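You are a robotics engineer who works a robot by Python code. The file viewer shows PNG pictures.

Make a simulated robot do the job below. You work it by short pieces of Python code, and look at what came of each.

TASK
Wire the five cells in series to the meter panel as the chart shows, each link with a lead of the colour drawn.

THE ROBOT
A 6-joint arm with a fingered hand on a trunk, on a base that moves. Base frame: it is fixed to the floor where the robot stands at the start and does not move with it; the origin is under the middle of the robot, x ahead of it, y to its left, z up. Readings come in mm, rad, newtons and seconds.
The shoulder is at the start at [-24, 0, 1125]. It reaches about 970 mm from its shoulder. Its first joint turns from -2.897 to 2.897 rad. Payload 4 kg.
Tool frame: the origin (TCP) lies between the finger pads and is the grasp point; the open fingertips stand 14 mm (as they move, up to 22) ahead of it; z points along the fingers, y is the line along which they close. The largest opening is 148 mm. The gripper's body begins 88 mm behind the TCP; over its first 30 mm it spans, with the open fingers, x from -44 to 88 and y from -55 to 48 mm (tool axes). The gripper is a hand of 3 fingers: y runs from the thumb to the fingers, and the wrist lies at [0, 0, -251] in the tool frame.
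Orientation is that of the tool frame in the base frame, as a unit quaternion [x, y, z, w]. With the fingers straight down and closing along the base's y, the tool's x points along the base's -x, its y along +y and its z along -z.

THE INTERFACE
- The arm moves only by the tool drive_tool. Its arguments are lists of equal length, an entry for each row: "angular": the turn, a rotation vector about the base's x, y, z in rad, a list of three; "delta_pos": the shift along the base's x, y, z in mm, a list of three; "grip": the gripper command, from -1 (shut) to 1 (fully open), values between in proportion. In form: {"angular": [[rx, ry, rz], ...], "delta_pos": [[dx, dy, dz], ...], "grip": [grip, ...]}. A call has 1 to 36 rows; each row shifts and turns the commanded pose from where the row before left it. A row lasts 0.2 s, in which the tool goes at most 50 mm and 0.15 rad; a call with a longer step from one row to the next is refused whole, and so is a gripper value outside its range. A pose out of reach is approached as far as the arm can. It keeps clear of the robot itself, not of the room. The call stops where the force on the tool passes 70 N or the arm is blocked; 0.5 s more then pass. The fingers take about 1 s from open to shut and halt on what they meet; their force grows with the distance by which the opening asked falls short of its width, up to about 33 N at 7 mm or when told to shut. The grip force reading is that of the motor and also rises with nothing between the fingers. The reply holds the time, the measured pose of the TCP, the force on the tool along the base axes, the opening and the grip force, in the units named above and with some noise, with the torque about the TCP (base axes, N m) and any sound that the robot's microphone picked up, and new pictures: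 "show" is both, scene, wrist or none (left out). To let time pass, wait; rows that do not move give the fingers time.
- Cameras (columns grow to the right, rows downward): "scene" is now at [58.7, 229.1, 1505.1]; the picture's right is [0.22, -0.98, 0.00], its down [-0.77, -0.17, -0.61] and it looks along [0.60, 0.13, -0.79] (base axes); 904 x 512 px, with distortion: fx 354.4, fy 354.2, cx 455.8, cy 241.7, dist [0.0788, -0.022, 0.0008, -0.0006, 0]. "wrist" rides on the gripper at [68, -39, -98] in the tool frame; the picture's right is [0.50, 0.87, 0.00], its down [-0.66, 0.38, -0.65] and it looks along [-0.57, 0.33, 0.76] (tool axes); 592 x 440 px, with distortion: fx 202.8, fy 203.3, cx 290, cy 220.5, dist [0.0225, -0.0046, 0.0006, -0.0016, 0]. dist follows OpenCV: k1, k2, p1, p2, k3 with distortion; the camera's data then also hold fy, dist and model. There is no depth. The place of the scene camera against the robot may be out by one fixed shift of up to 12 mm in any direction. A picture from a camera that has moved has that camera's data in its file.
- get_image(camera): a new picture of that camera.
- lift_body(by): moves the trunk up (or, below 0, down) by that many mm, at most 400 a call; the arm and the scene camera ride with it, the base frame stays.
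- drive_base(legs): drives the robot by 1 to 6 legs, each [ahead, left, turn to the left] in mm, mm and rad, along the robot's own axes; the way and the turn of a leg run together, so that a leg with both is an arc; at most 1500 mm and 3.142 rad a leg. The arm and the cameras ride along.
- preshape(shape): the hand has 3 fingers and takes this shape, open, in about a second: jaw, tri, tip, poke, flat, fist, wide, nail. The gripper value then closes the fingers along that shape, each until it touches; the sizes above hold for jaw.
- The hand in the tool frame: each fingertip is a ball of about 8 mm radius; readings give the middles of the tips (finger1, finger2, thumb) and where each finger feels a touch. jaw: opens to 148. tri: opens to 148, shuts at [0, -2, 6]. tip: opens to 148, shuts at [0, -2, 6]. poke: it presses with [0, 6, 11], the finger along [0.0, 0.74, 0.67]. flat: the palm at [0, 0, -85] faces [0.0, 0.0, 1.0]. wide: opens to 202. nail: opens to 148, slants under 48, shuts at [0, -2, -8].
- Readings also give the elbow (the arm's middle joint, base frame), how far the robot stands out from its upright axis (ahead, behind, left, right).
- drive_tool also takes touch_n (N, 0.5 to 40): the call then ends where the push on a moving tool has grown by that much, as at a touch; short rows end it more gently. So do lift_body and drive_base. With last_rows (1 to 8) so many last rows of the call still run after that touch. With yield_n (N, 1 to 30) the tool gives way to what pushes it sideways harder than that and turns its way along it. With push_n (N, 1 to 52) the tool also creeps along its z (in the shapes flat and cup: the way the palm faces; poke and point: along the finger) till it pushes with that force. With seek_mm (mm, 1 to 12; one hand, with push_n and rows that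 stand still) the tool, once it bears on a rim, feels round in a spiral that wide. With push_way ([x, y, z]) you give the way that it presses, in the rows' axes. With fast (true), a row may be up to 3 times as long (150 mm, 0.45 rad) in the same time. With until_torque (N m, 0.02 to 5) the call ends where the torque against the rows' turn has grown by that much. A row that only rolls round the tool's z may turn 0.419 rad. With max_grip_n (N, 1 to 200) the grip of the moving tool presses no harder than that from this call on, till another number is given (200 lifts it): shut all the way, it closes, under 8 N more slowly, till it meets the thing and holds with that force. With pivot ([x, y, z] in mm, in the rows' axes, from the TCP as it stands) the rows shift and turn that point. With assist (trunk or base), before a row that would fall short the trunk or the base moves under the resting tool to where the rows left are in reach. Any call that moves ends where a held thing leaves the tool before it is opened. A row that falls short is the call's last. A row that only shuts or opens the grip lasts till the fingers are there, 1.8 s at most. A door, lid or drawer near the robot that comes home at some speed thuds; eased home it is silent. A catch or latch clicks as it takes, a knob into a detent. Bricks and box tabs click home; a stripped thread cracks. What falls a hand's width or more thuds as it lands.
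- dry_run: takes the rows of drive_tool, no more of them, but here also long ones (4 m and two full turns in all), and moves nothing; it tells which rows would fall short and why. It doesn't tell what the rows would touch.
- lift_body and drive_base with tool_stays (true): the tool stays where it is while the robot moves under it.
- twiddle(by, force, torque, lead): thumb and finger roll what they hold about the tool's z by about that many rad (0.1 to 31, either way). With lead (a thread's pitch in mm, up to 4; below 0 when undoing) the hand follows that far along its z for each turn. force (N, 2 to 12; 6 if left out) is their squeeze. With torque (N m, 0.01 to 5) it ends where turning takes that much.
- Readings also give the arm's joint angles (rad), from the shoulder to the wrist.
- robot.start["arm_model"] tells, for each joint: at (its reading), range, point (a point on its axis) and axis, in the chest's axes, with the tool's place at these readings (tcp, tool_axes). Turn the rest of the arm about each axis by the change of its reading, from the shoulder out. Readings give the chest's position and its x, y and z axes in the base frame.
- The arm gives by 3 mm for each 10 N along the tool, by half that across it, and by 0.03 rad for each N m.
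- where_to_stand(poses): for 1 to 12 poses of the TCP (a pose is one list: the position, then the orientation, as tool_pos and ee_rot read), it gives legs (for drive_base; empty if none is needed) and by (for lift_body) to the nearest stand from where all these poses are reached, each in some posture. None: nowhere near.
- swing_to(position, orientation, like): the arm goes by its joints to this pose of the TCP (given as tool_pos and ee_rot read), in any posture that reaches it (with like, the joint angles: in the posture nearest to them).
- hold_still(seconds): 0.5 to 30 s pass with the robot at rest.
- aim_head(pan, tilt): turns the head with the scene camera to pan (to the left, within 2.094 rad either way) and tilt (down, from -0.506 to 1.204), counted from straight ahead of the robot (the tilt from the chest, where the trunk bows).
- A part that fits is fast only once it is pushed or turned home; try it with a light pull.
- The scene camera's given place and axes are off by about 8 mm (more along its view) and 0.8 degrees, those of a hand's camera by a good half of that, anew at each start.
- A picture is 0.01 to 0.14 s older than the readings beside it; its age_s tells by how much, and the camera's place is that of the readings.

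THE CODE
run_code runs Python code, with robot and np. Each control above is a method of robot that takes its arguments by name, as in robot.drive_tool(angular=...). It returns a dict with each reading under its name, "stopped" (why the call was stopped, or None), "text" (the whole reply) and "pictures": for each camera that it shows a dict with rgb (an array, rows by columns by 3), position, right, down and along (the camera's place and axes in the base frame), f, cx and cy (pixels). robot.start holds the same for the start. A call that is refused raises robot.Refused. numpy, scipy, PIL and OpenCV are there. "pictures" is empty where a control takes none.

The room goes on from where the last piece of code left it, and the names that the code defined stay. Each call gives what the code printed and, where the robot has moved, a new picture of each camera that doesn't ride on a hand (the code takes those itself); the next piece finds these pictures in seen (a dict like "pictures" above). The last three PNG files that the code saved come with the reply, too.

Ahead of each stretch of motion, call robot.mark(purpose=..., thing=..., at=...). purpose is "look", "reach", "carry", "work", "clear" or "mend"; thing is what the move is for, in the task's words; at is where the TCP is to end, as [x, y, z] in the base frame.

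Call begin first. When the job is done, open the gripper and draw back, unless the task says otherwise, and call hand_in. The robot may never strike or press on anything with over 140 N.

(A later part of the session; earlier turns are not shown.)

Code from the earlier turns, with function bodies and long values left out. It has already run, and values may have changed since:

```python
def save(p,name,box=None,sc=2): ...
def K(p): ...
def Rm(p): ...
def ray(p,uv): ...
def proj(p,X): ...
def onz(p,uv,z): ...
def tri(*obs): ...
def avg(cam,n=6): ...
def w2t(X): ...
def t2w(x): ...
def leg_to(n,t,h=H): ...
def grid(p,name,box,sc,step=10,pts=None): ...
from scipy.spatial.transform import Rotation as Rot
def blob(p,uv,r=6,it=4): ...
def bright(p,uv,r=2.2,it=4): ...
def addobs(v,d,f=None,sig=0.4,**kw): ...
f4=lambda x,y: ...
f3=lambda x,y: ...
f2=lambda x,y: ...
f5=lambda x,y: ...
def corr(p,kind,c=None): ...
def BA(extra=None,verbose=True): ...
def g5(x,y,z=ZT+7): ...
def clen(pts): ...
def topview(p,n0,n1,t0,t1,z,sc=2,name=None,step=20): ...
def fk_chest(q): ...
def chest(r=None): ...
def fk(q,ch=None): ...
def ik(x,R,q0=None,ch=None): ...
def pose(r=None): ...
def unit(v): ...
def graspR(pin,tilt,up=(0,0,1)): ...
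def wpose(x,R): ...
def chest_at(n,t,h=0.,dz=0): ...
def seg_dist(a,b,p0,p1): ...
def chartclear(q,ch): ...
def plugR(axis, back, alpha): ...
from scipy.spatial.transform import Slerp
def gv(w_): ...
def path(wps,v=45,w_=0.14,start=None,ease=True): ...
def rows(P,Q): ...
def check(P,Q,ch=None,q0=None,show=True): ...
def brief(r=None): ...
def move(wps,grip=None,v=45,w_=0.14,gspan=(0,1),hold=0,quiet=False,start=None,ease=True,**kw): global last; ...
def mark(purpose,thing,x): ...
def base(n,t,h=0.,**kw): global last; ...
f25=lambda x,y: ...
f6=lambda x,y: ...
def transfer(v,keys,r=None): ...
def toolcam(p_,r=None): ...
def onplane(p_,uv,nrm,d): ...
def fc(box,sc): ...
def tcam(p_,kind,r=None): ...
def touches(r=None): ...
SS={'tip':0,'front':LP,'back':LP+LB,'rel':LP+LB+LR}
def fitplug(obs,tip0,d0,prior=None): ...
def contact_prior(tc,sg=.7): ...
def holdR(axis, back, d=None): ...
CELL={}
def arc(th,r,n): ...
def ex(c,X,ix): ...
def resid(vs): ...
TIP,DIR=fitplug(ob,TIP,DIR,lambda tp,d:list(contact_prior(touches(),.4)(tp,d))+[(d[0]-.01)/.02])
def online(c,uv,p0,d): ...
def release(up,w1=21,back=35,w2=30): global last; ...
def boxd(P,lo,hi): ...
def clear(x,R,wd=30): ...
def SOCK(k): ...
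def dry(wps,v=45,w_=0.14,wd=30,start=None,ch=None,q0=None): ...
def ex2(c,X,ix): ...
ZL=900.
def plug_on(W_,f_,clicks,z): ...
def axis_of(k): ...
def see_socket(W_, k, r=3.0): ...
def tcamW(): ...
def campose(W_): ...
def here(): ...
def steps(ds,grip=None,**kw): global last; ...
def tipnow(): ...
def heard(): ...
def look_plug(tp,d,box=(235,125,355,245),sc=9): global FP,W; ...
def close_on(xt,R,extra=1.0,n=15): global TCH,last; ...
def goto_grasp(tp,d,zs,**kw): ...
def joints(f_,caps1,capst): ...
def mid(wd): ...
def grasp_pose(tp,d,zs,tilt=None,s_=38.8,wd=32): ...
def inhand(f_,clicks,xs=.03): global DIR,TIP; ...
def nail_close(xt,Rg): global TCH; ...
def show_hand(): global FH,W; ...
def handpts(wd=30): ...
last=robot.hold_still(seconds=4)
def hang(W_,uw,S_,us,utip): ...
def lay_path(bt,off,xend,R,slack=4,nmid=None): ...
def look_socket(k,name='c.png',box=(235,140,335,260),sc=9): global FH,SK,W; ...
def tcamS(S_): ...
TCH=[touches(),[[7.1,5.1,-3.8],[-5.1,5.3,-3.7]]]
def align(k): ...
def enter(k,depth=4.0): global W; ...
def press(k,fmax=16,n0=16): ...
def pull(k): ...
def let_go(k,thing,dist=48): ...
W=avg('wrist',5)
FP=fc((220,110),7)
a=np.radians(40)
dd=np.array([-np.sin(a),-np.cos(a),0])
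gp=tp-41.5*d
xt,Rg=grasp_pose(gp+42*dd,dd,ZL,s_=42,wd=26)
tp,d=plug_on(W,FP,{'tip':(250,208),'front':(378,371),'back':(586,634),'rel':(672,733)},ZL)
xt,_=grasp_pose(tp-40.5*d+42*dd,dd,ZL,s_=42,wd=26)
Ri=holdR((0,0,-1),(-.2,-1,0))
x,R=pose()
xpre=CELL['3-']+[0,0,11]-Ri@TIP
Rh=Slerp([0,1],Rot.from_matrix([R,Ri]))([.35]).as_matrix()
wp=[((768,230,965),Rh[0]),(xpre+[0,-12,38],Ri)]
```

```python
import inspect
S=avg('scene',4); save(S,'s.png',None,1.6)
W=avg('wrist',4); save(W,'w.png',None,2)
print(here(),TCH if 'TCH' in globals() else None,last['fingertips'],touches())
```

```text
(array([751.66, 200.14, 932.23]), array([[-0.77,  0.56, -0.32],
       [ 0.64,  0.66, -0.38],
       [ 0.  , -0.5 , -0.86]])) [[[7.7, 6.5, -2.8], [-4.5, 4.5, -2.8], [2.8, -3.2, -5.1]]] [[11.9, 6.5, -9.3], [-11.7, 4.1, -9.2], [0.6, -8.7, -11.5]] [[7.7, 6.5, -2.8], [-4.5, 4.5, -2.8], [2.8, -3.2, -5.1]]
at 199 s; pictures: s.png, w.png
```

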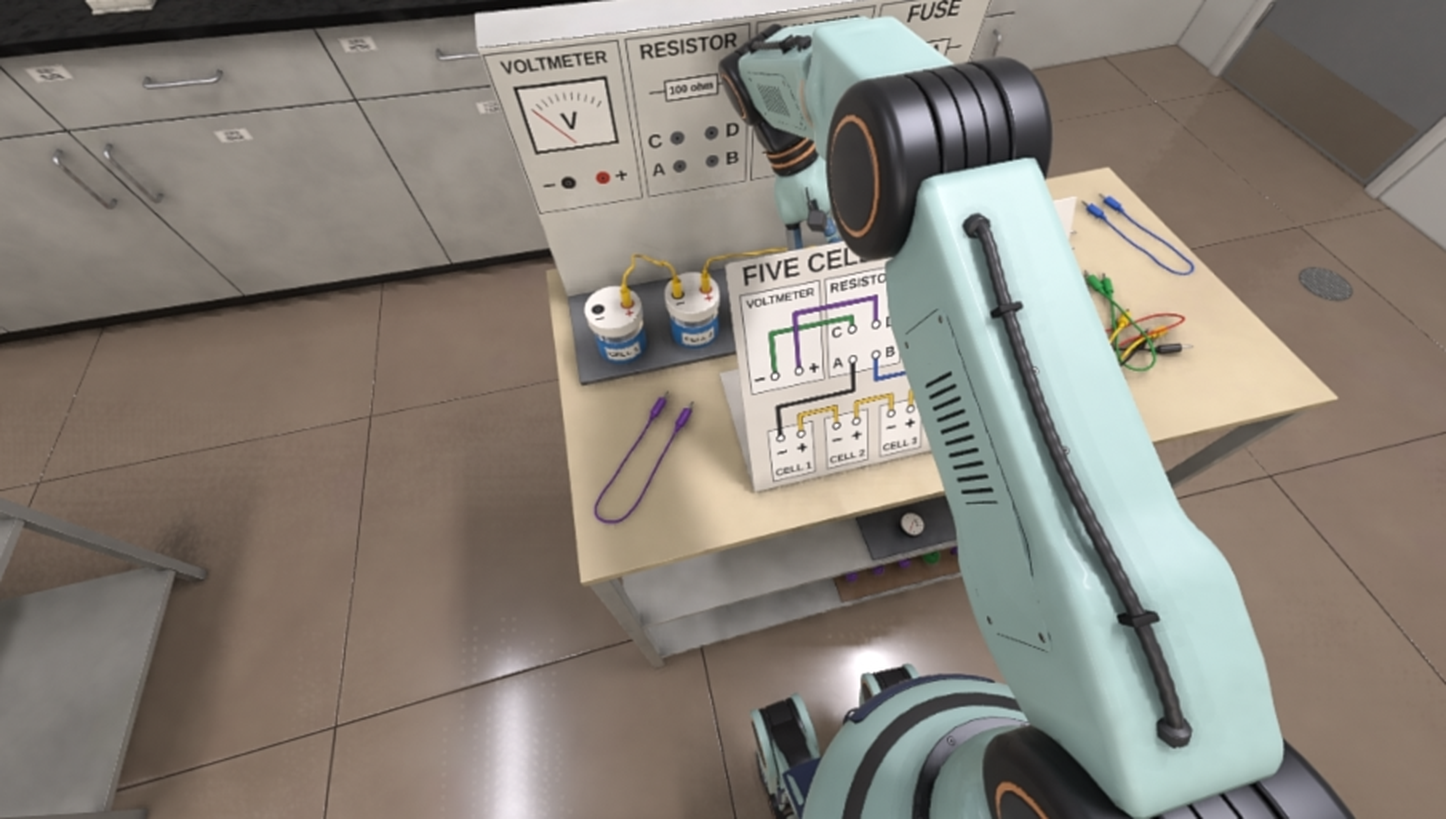

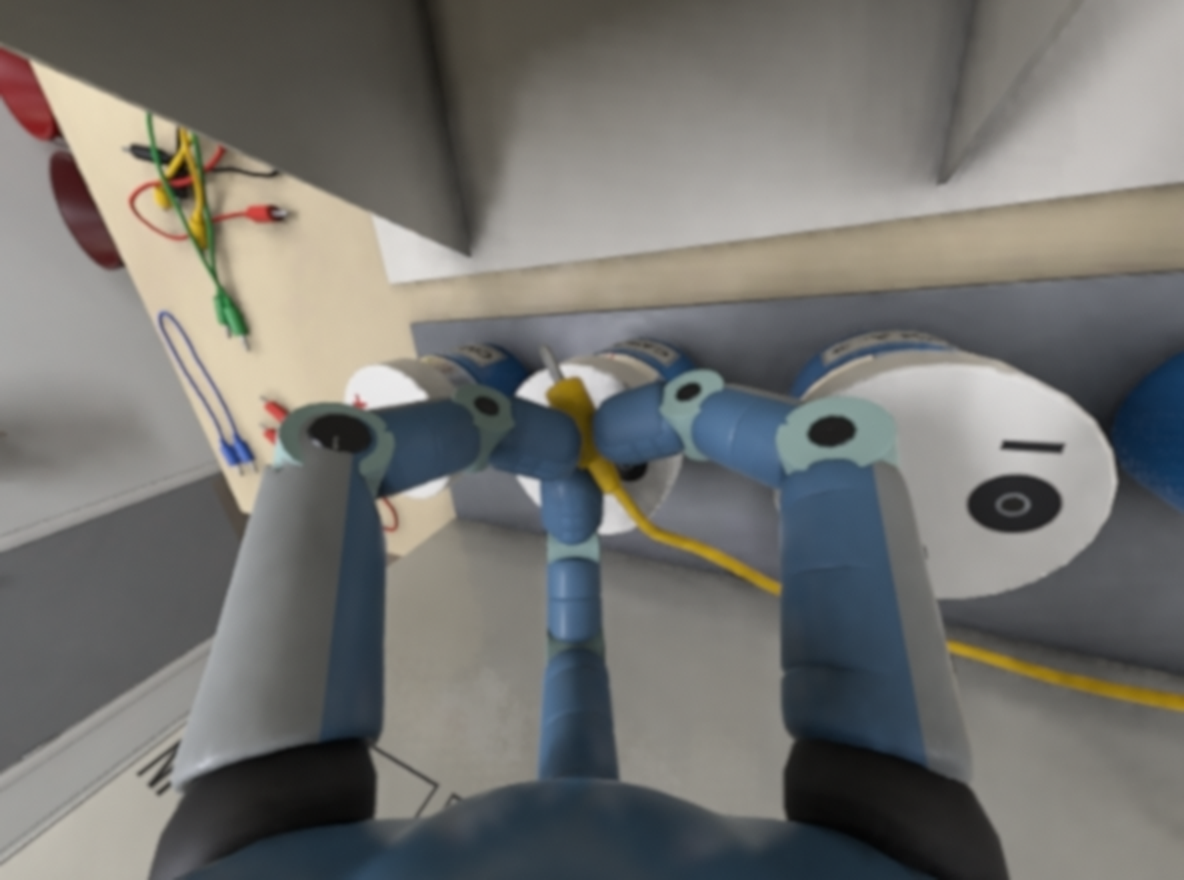

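```python
show_hand()
P=proj(tcamW(),np.array([TIP-DIR*s_ for s_ in SS.values()])); print('pred',np.round((P+.5-(235,160))*9).tolist())
x0,R0=here()
for bk in [(-.2,-1,0),(0,-1,0),(.15,-1,0)]:
    Ri=holdR((0,0,-1),bk); xpre=CELL['3-']+[0,0,11]-Ri@TIP
    print(bk,xpre,np.degrees(Rot.from_matrix(Ri@R0.T).magnitude()),clear(xpre,Ri,14),clear(xpre-[0,0,26],Ri,14))
    Rh=Slerp([0,1],Rot.from_matrix([R0,Ri]))([.4,.8]).as_matrix()
    wp=[((785,225,955),Rh[0]),(xpre+[4,-10,26],Ri)]
    dry(wp,wd=14)
```

```text
pred [[335.0, 124.0], [415.0, 298.0], [567.0, 630.0], [631.0, 768.0]]
(-0.2, -1, 0) [776.28 310.98 942.87] 80.94754052153482 {'panel': (66, 7), 'chart': (46, 15), 'table': (127, 11), 'lids': (27, 11), 'plugs': (58, 5)} {'panel': (66, 7), 'chart': (58, 19), 'table': (101, 11), 'lids': (1, 11), 'plugs': (54, 6)}
rows 12 ikerr 0.0 maxdq 0.17 chart fore/hand 142 103 q min [-0.01, 0.69, 0.96, -0.39, 1.02, -2.34] max [0.23, 0.94, 1.35, 0.76, 1.47, -0.75] end [0.23, 0.72, 1.35, 0.76, 1.1, -2.34]
{'panel': (12, 20, 0), 'chart': (15, 15, 8), 'table': (128, 5, 0), 'lids': (27, 5, 0), 'plugs': (78, 0, 12)}
every row is in reach
(0, -1, 0) [776.21 311.33 942.87] 87.64958196395771 {'panel': (67, 7), 'chart': (64, 15), 'table': (127, 11), 'lids': (27, 11), 'plugs': (56, 5)} {'panel': (67, 7), 'chart': (78, 15), 'table': (101, 11), 'lids': (1, 11), 'plugs': (48, 6)}
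rows 13 ikerr 0.0 maxdq 0.16 chart fore/hand 155 117 q min [-0.01, 0.74, 0.96, -0.39, 1.12, -2.41] max [0.22, 0.94, 1.22, 0.68, 1.47, -0.75] end [0.22, 0.8, 1.2, 0.68, 1.26, -2.41]
{'panel': (12, 20, 0), 'chart': (23, 15, 1), 'table': (128, 5, 0), 'lids': (27, 5, 0), 'plugs': (77, 5, 13)}
every row is in reach
(0.15, -1, 0) [776.11 311.58 942.87] 93.18352573613186 {'panel': (46, 20), 'chart': (75, 4), 'table': (127, 11), 'lids': (27, 11), 'plugs': (54, 5)} {'panel': (46, 20), 'chart': (87, 4), 'table': (101, 11), 'lids': (1, 11), 'plugs': (45, 6)}
rows 13 ikerr 0.0 maxdq 0.16 chart fore/hand 155 125 q min [-0.01, 0.77, 0.96, -0.39, 1.18, -2.47] max [0.21, 0.94, 1.14, 0.62, 1.47, -0.75] end [0.21, 0.86, 1.07, 0.62, 1.38, -2.47]
{'panel': (12, 20, 0), 'chart': (23, 15, 1), 'table': (128, 5, 0), 'lids': (27, 5, 0), 'plugs': (76, 5, 13)}
every row is in reach
at 199 s; pictures: scene, c.png
```

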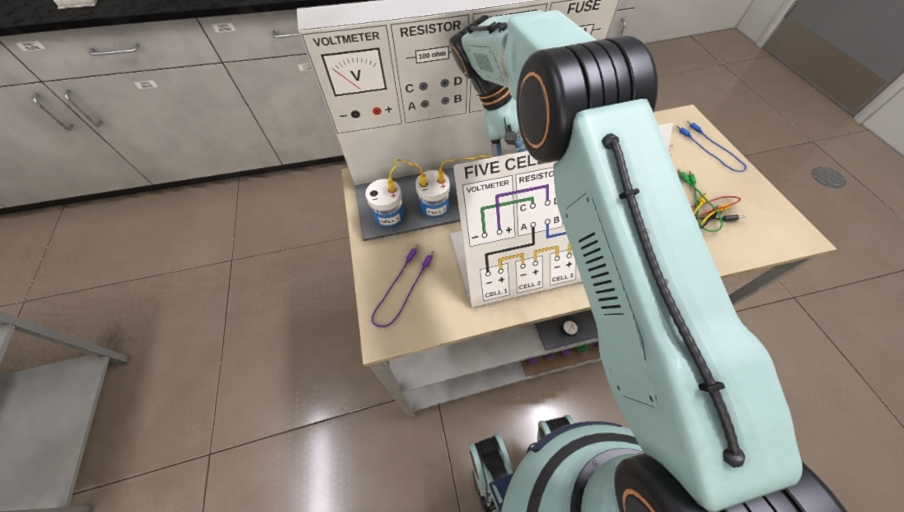

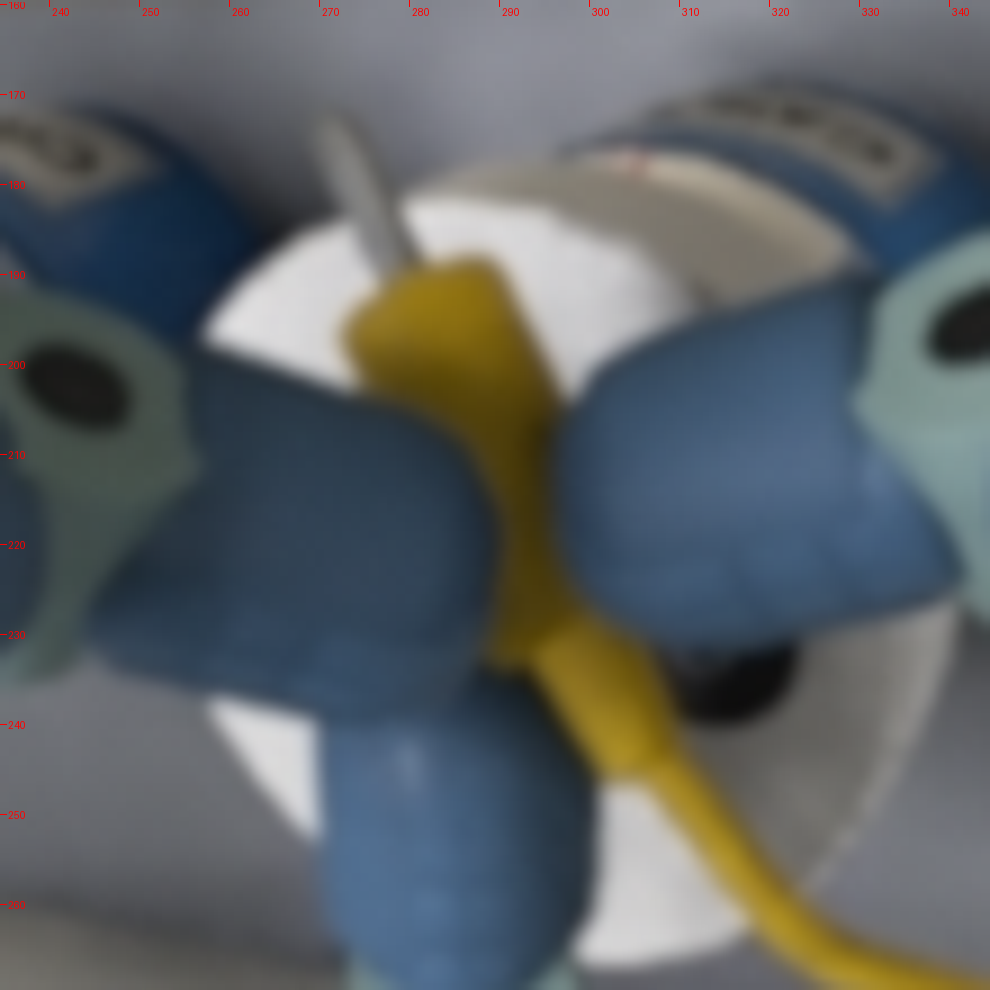

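```python
Ri=holdR((0,0,-1),(-.1,-1,0)); xpre=CELL['3-']+[0,0,14]-Ri@TIP
Rh=Slerp([0,1],Rot.from_matrix([R0,Ri]))([.4,.8]).as_matrix()
wp=[((785,228,955),Rh[0]),(xpre+[4,-14,20],Ri),(xpre,Ri)]
mark('carry','yellow lead, second plug to cell 3 minus',xpre)
move(wp,v=35)
print(touches())
if all(touches()[:2]): TCH=[touches()]
look_socket('3-')
S=avg('scene',3); save(S,'s.png',(380,60,600,220),4)
```

```text
t=201.8 x [777.38 312.61 947.1 ] z [0.059, 0.591, -0.805] y [-0.24, 0.791, 0.563] F [ 0.19 -0.46 -0.7 ] w 10.5 gf 32.6 tips [[12.9, 7.0, -8.6], [-11.7, 5.8, -9.4], [-0.2, -7.8, -12.3]] stop None
  | touch: [[7.4, 6.9, -1.5], [-5.5, 5.7, -1.9], [1.7, -2.3, -4.8]]
  | joints allow a turn about the tool's z of: [5.411, -0.524]
  | stops so far: 1
[[7.4, 6.9, -1.5], [-5.5, 5.7, -1.9], [1.7, -2.3, -4.8]]
socket [774.7 313.4 900. ] off [0.2 2.6 0. ] tip [774.3  311.25 916.25] dir [-0.    0.01 -1.  ]
pred [[335.0, 304.0], [415.0, 478.0], [567.0, 810.0], [631.0, 948.0]]
at 202 s; pictures: scene, c.png, s.png
```

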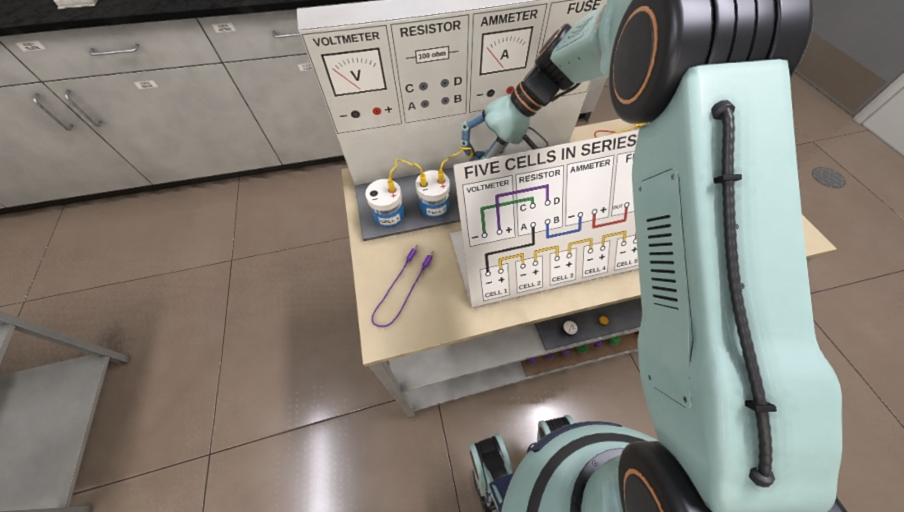

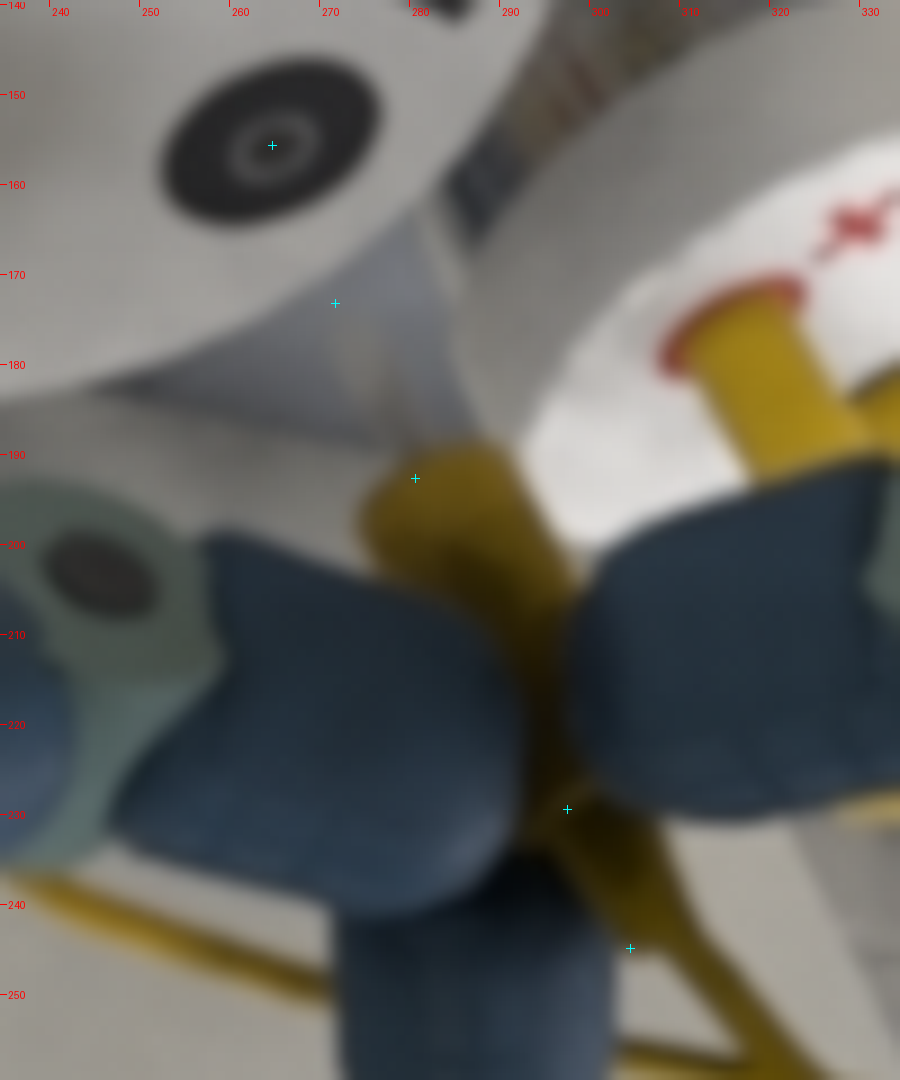

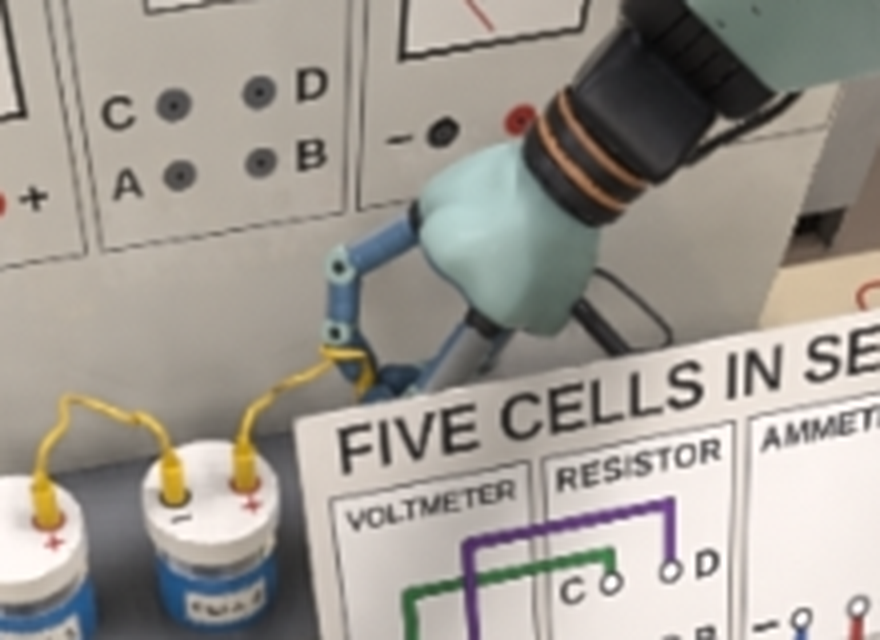

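```python
save(W,'w.png',(100,80,592,400),2.5)
q=dict(W); q['rgb']=np.clip((W['rgb'].astype(float)-50)*2.2,0,255).astype(np.uint8); grid(q,'c.png',(255,160,305,210),18,5)
save(S,'s.png',(430,110,510,190),11)
```

```text
at 202 s; pictures: w.png, c.png, s.png
```

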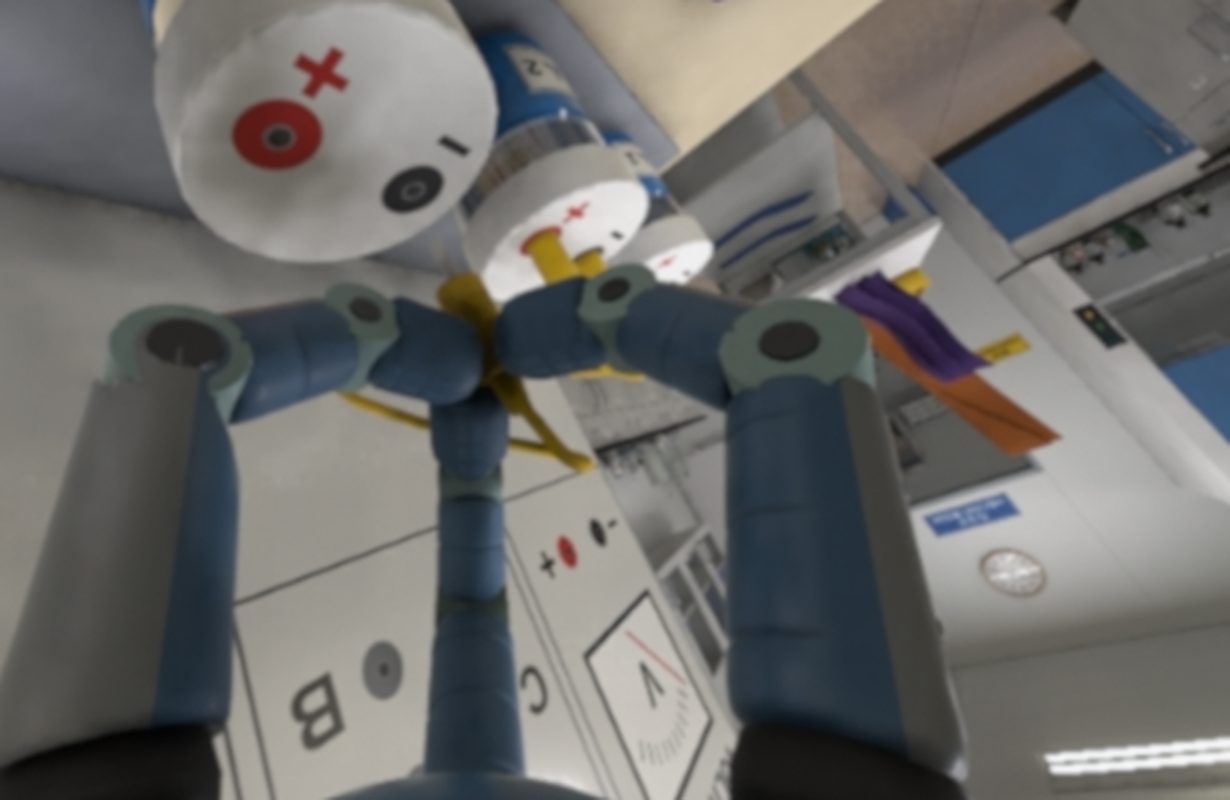

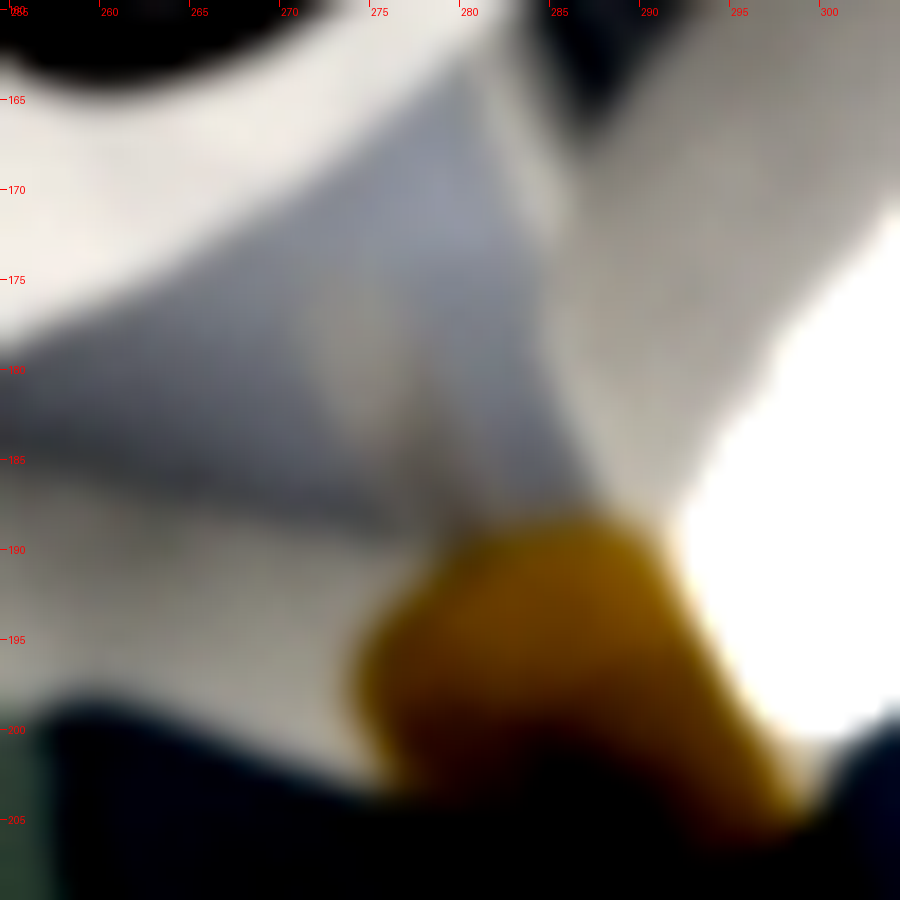

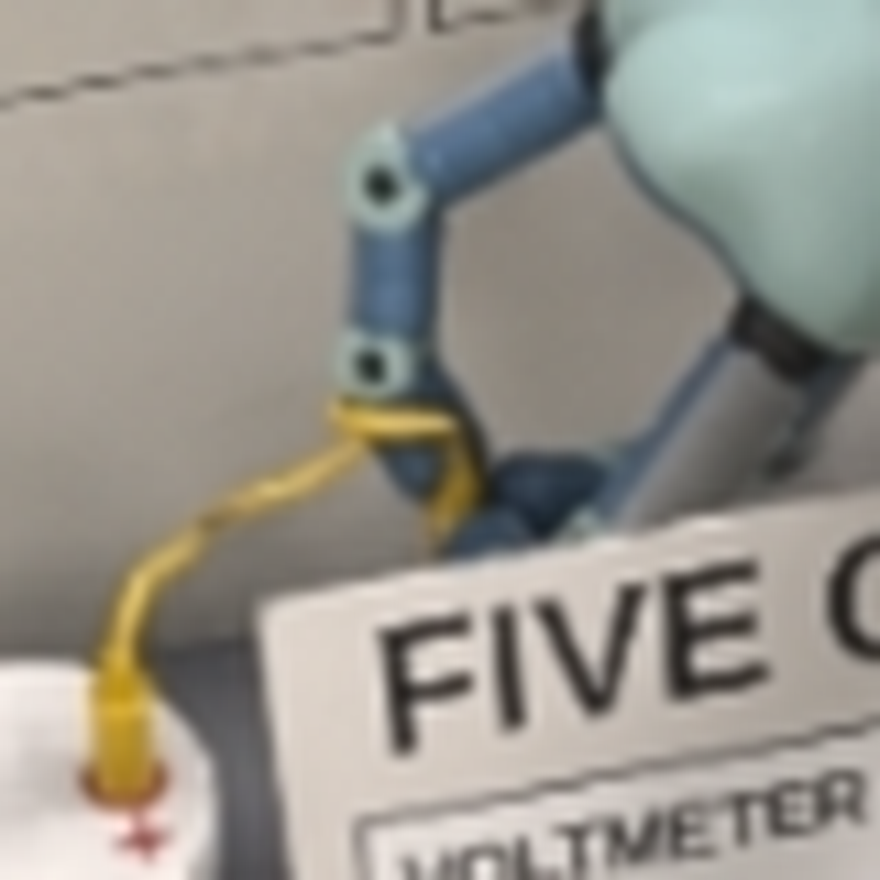

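```python
inhand(FH,{'tip':(346,314),'front':(430,490),'rel':(652,945)},xs=.3)
x,R=here(); print(x+R@TIP,R@DIR,SK)
```

```text
tip [  6.97 -16.44  26.19] dir [0.172, -0.569, 0.804] alpha 36.5 res [ 0.1  0.2 -0.1 -0.6  0.2  0.1 -0.  -0.2  0.8  0.6] sd [0.55 0.39 0.77]
side contacts s=36.4, below equator 2.4; thumb knuckle front at s=21.8
[774.82 312.78 916.47] [ 0.02 -0.   -1.  ] [774.7 313.4 900. ]
at 202 s; pictures: none, as the robot has not moved
```

```python
mark('work','yellow plug into cell 3 minus',SK-[0,0,15]-R@TIP)
enter('3-')
```

```text
tilt 0.9
lat [-1.41 -0.02  0.  ] h 8.2
tip-socket [-0.02  0.27 -3.15] F [0.41 0.1  0.  ] None [None, None, None]
at 206 s; pictures: scene, c.png
```

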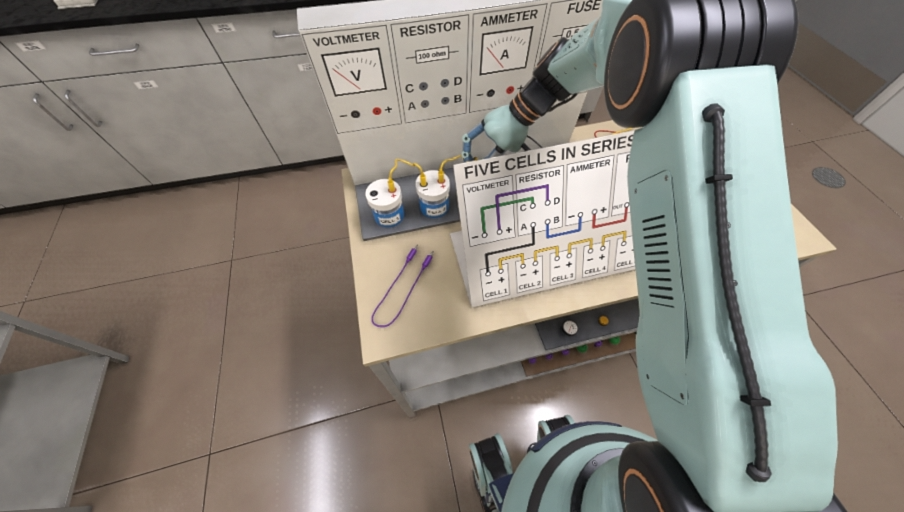

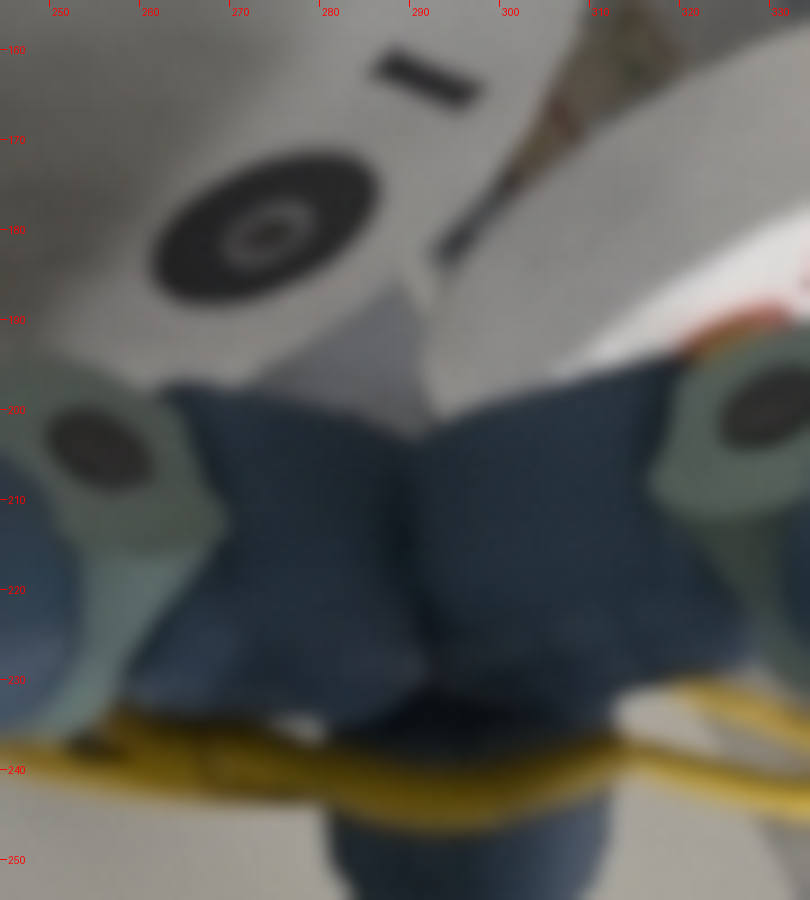

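```python
W=avg('wrist',4); save(W,'w.png',None,2)
S=avg('scene',4); save(S,'s.png',(400,90,560,210),6)
print(last['text'])
```

```text
time: 205.7
tool_pos: [501.4, 668.4, 927.4]
ee_rot: [-0.356, 0.881, 0.312, -0.019]
force: [0.3, 0.3, 0.0]
torque: [0.01, 0.0, -0.01]
grip_width: 0.0
gripper_force: 32.8
shape: nail
fingertips: [[6.3, 3.4, -5.7], [-1.8, 6.8, -6.3], [0.5, -4.1, -4.8]]
joint angles: [0.211, 0.803, 0.0, 1.321, 0.752, 1.11, -2.428]
elbow: [285.1, 442.3, 1317.9]
joints allow a turn about the tool's z of: [5.411, -0.524]
trunk travel left (down, up): [-275.0, 42.0]
robot x, y, heading: [5.3, 348.0, 0.545]
stands out: [638.0, 278.0, 348.0, 260.0]
chest position: [-40.5, 316.5, 1129.7]
chest axes: [[0.8475, 0.5141, -0.1323], [-0.5186, 0.855, 0.0], [0.1131, 0.0686, 0.9912]]
head pan, tilt: [-0.25, 0.998]
stops so far: 1
at 209 s; pictures: w.png, s.png
```

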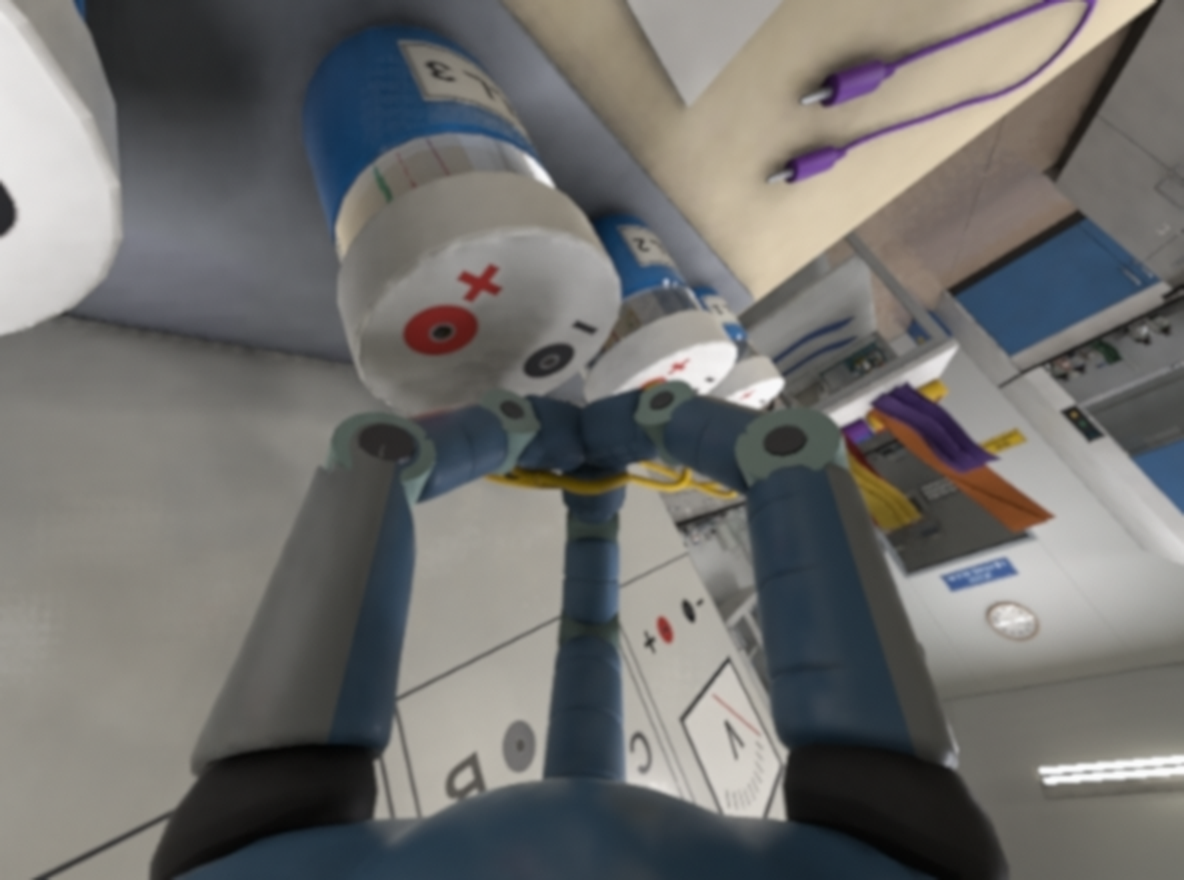

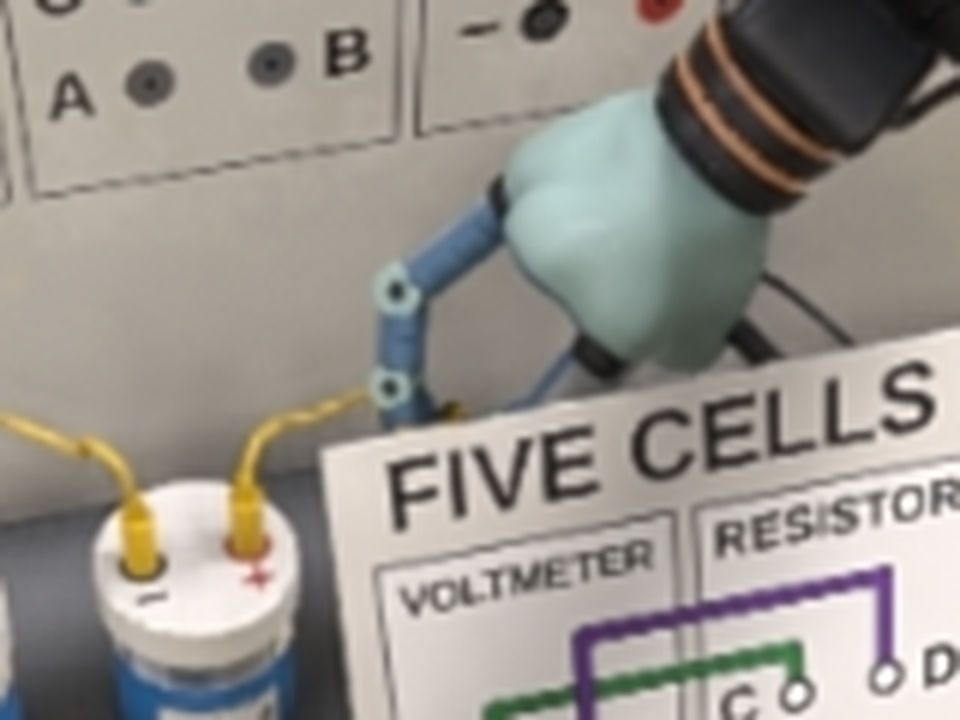

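```python
W=avg('wrist',8); q=dict(W); q['rgb']=np.clip(255*(W['rgb']/255.)**.7,0,255).astype(np.uint8); grid(q,'c.png',(190,180,390,280),6,10)
S=avg('scene',8); save(S,'s.png',(430,130,500,190),14)
```

```text
at 212 s; pictures: c.png, s.png
```

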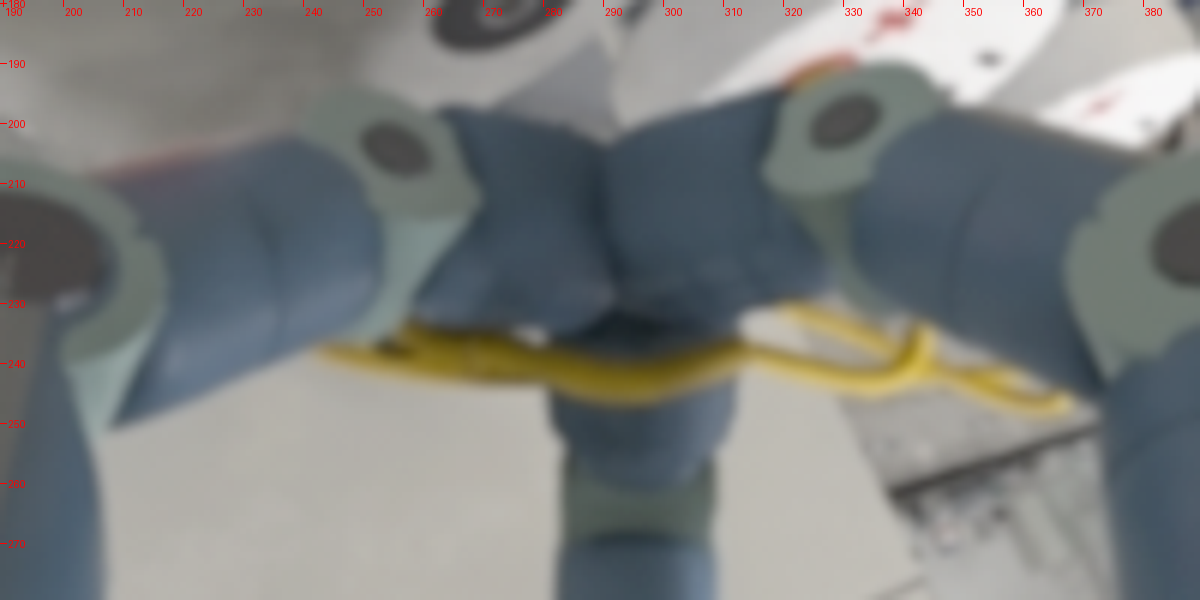

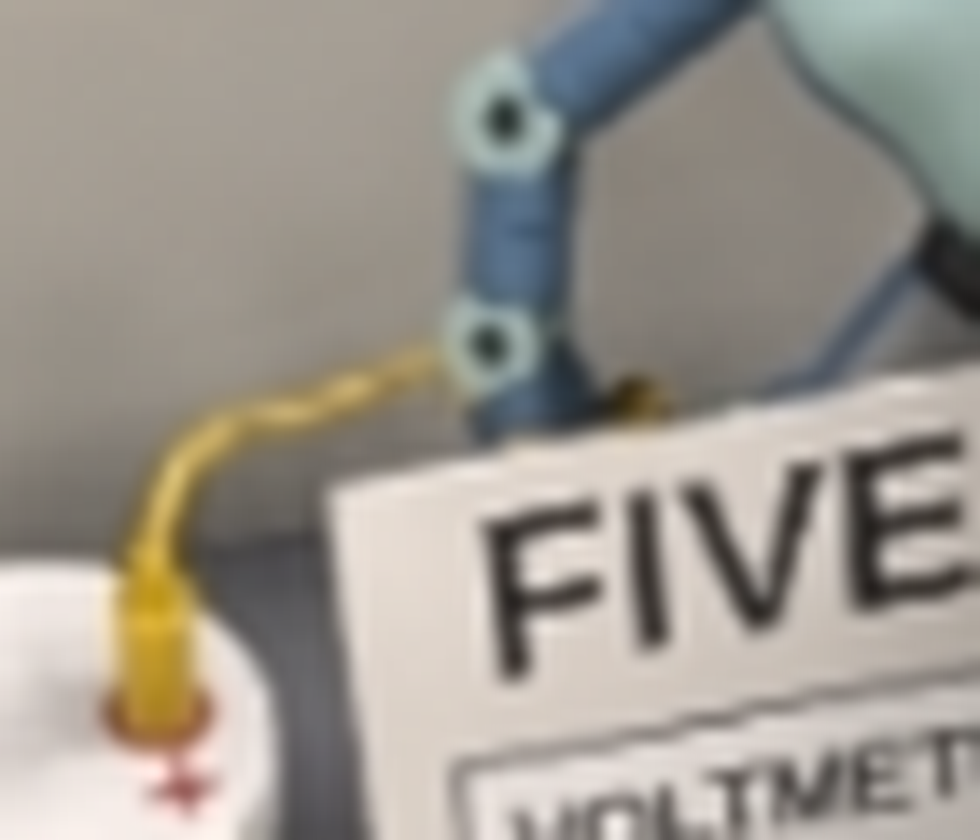

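```python
x,R=here(); c=corr(W,'w'); o,v=ray(c,(257,236)); o=w2t(o); v=w2t(v); print(o,v,[np.round(o+v*d) for d in (100,110,120,130,140)],x)
x1=np.array([768,255,985.]); print(clear(x1,R,0))
mark('mend','yellow plug that slipped, to the lid of cell 4',x1)
move([(x+[-2,-12,25],R),(x1,R)],v=18,max_grip_n=10)
W=avg('wrist',4); save(W,'w.png',None,2)
S=avg('scene',6); save(S,'s.png',(400,80,560,200),6)
```

```text
[713.51 214.17 971.17] [ 0.65  0.69 -0.32] [array([779., 283., 939.]), array([785., 290., 936.]), array([792., 297., 933.]), array([798., 304., 930.]), array([805., 310., 927.])] [775.95 312.23 928.58]
{'panel': (78, 7), 'chart': (26, 15), 'table': (173, 11), 'lids': (73, 11), 'plugs': (127, 5)}
t=216.0 x [766.89 255.72 986.4 ] z [0.059, 0.591, -0.805] y [-0.24, 0.791, 0.563] F [ 0.54 -1.03  0.4 ] w 0.0 gf 10.2 tips [[7.7, 3.2, -6.0], [-1.8, 6.8, -6.3], [0.6, -4.9, -4.6]] stop None
  | joints allow a turn about the tool's z of: [5.411, -0.524]
  | stops so far: 1
at 217 s; pictures: scene, w.png, s.png
```

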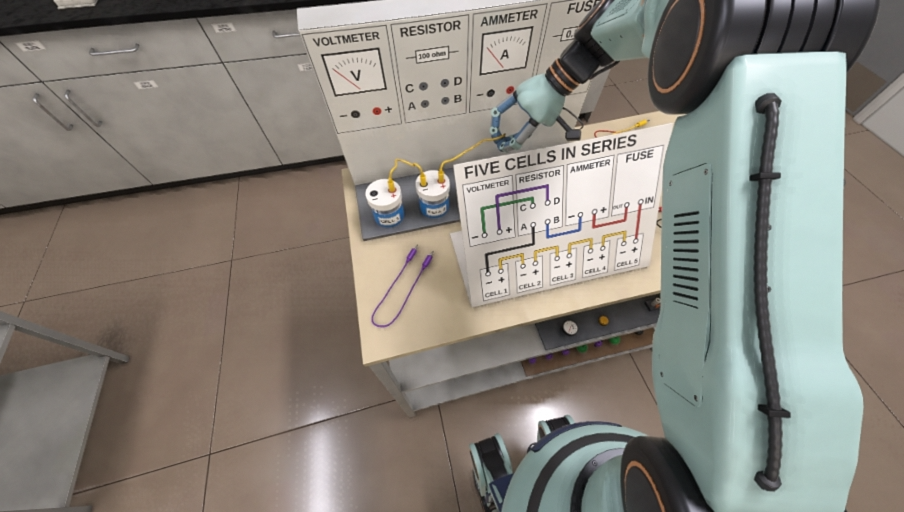

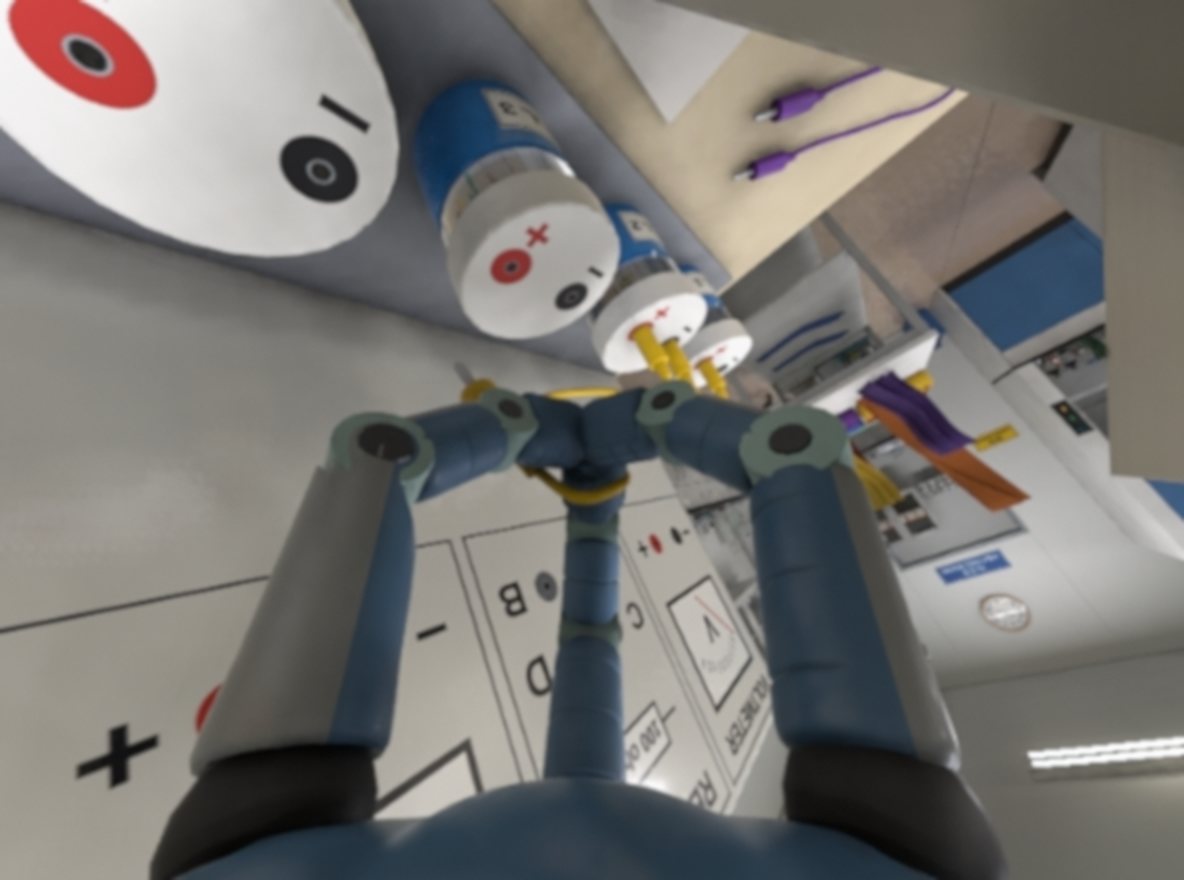

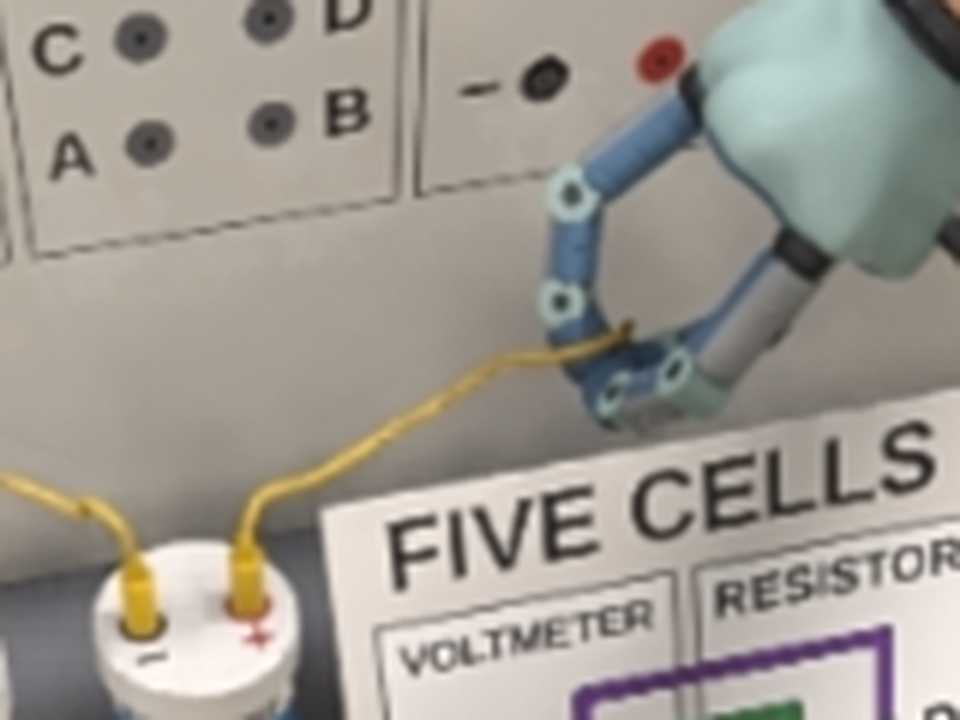

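```python
W=avg('wrist',8); q=dict(W); q['rgb']=np.clip(255*(W['rgb']/255.)**.7,0,255).astype(np.uint8); grid(q,'c.png',(210,165,330,265),9,10); FH=fc((210,165),9)
S=avg('scene',8); grid(S,'s.png',(470,110,540,165),14,10); FS=fc((470,110),14)
x,R=here(); print(x, [np.round(x+R@np.array(a),1) for a in last['fingertips']])
```

```text
[767.79 255.95 984.7 ] [array([759.2, 253.7, 989.9]), array([767.6, 257.9, 993.9]), array([768.1, 249.3, 985.5])]
at 223 s; pictures: c.png, s.png
```

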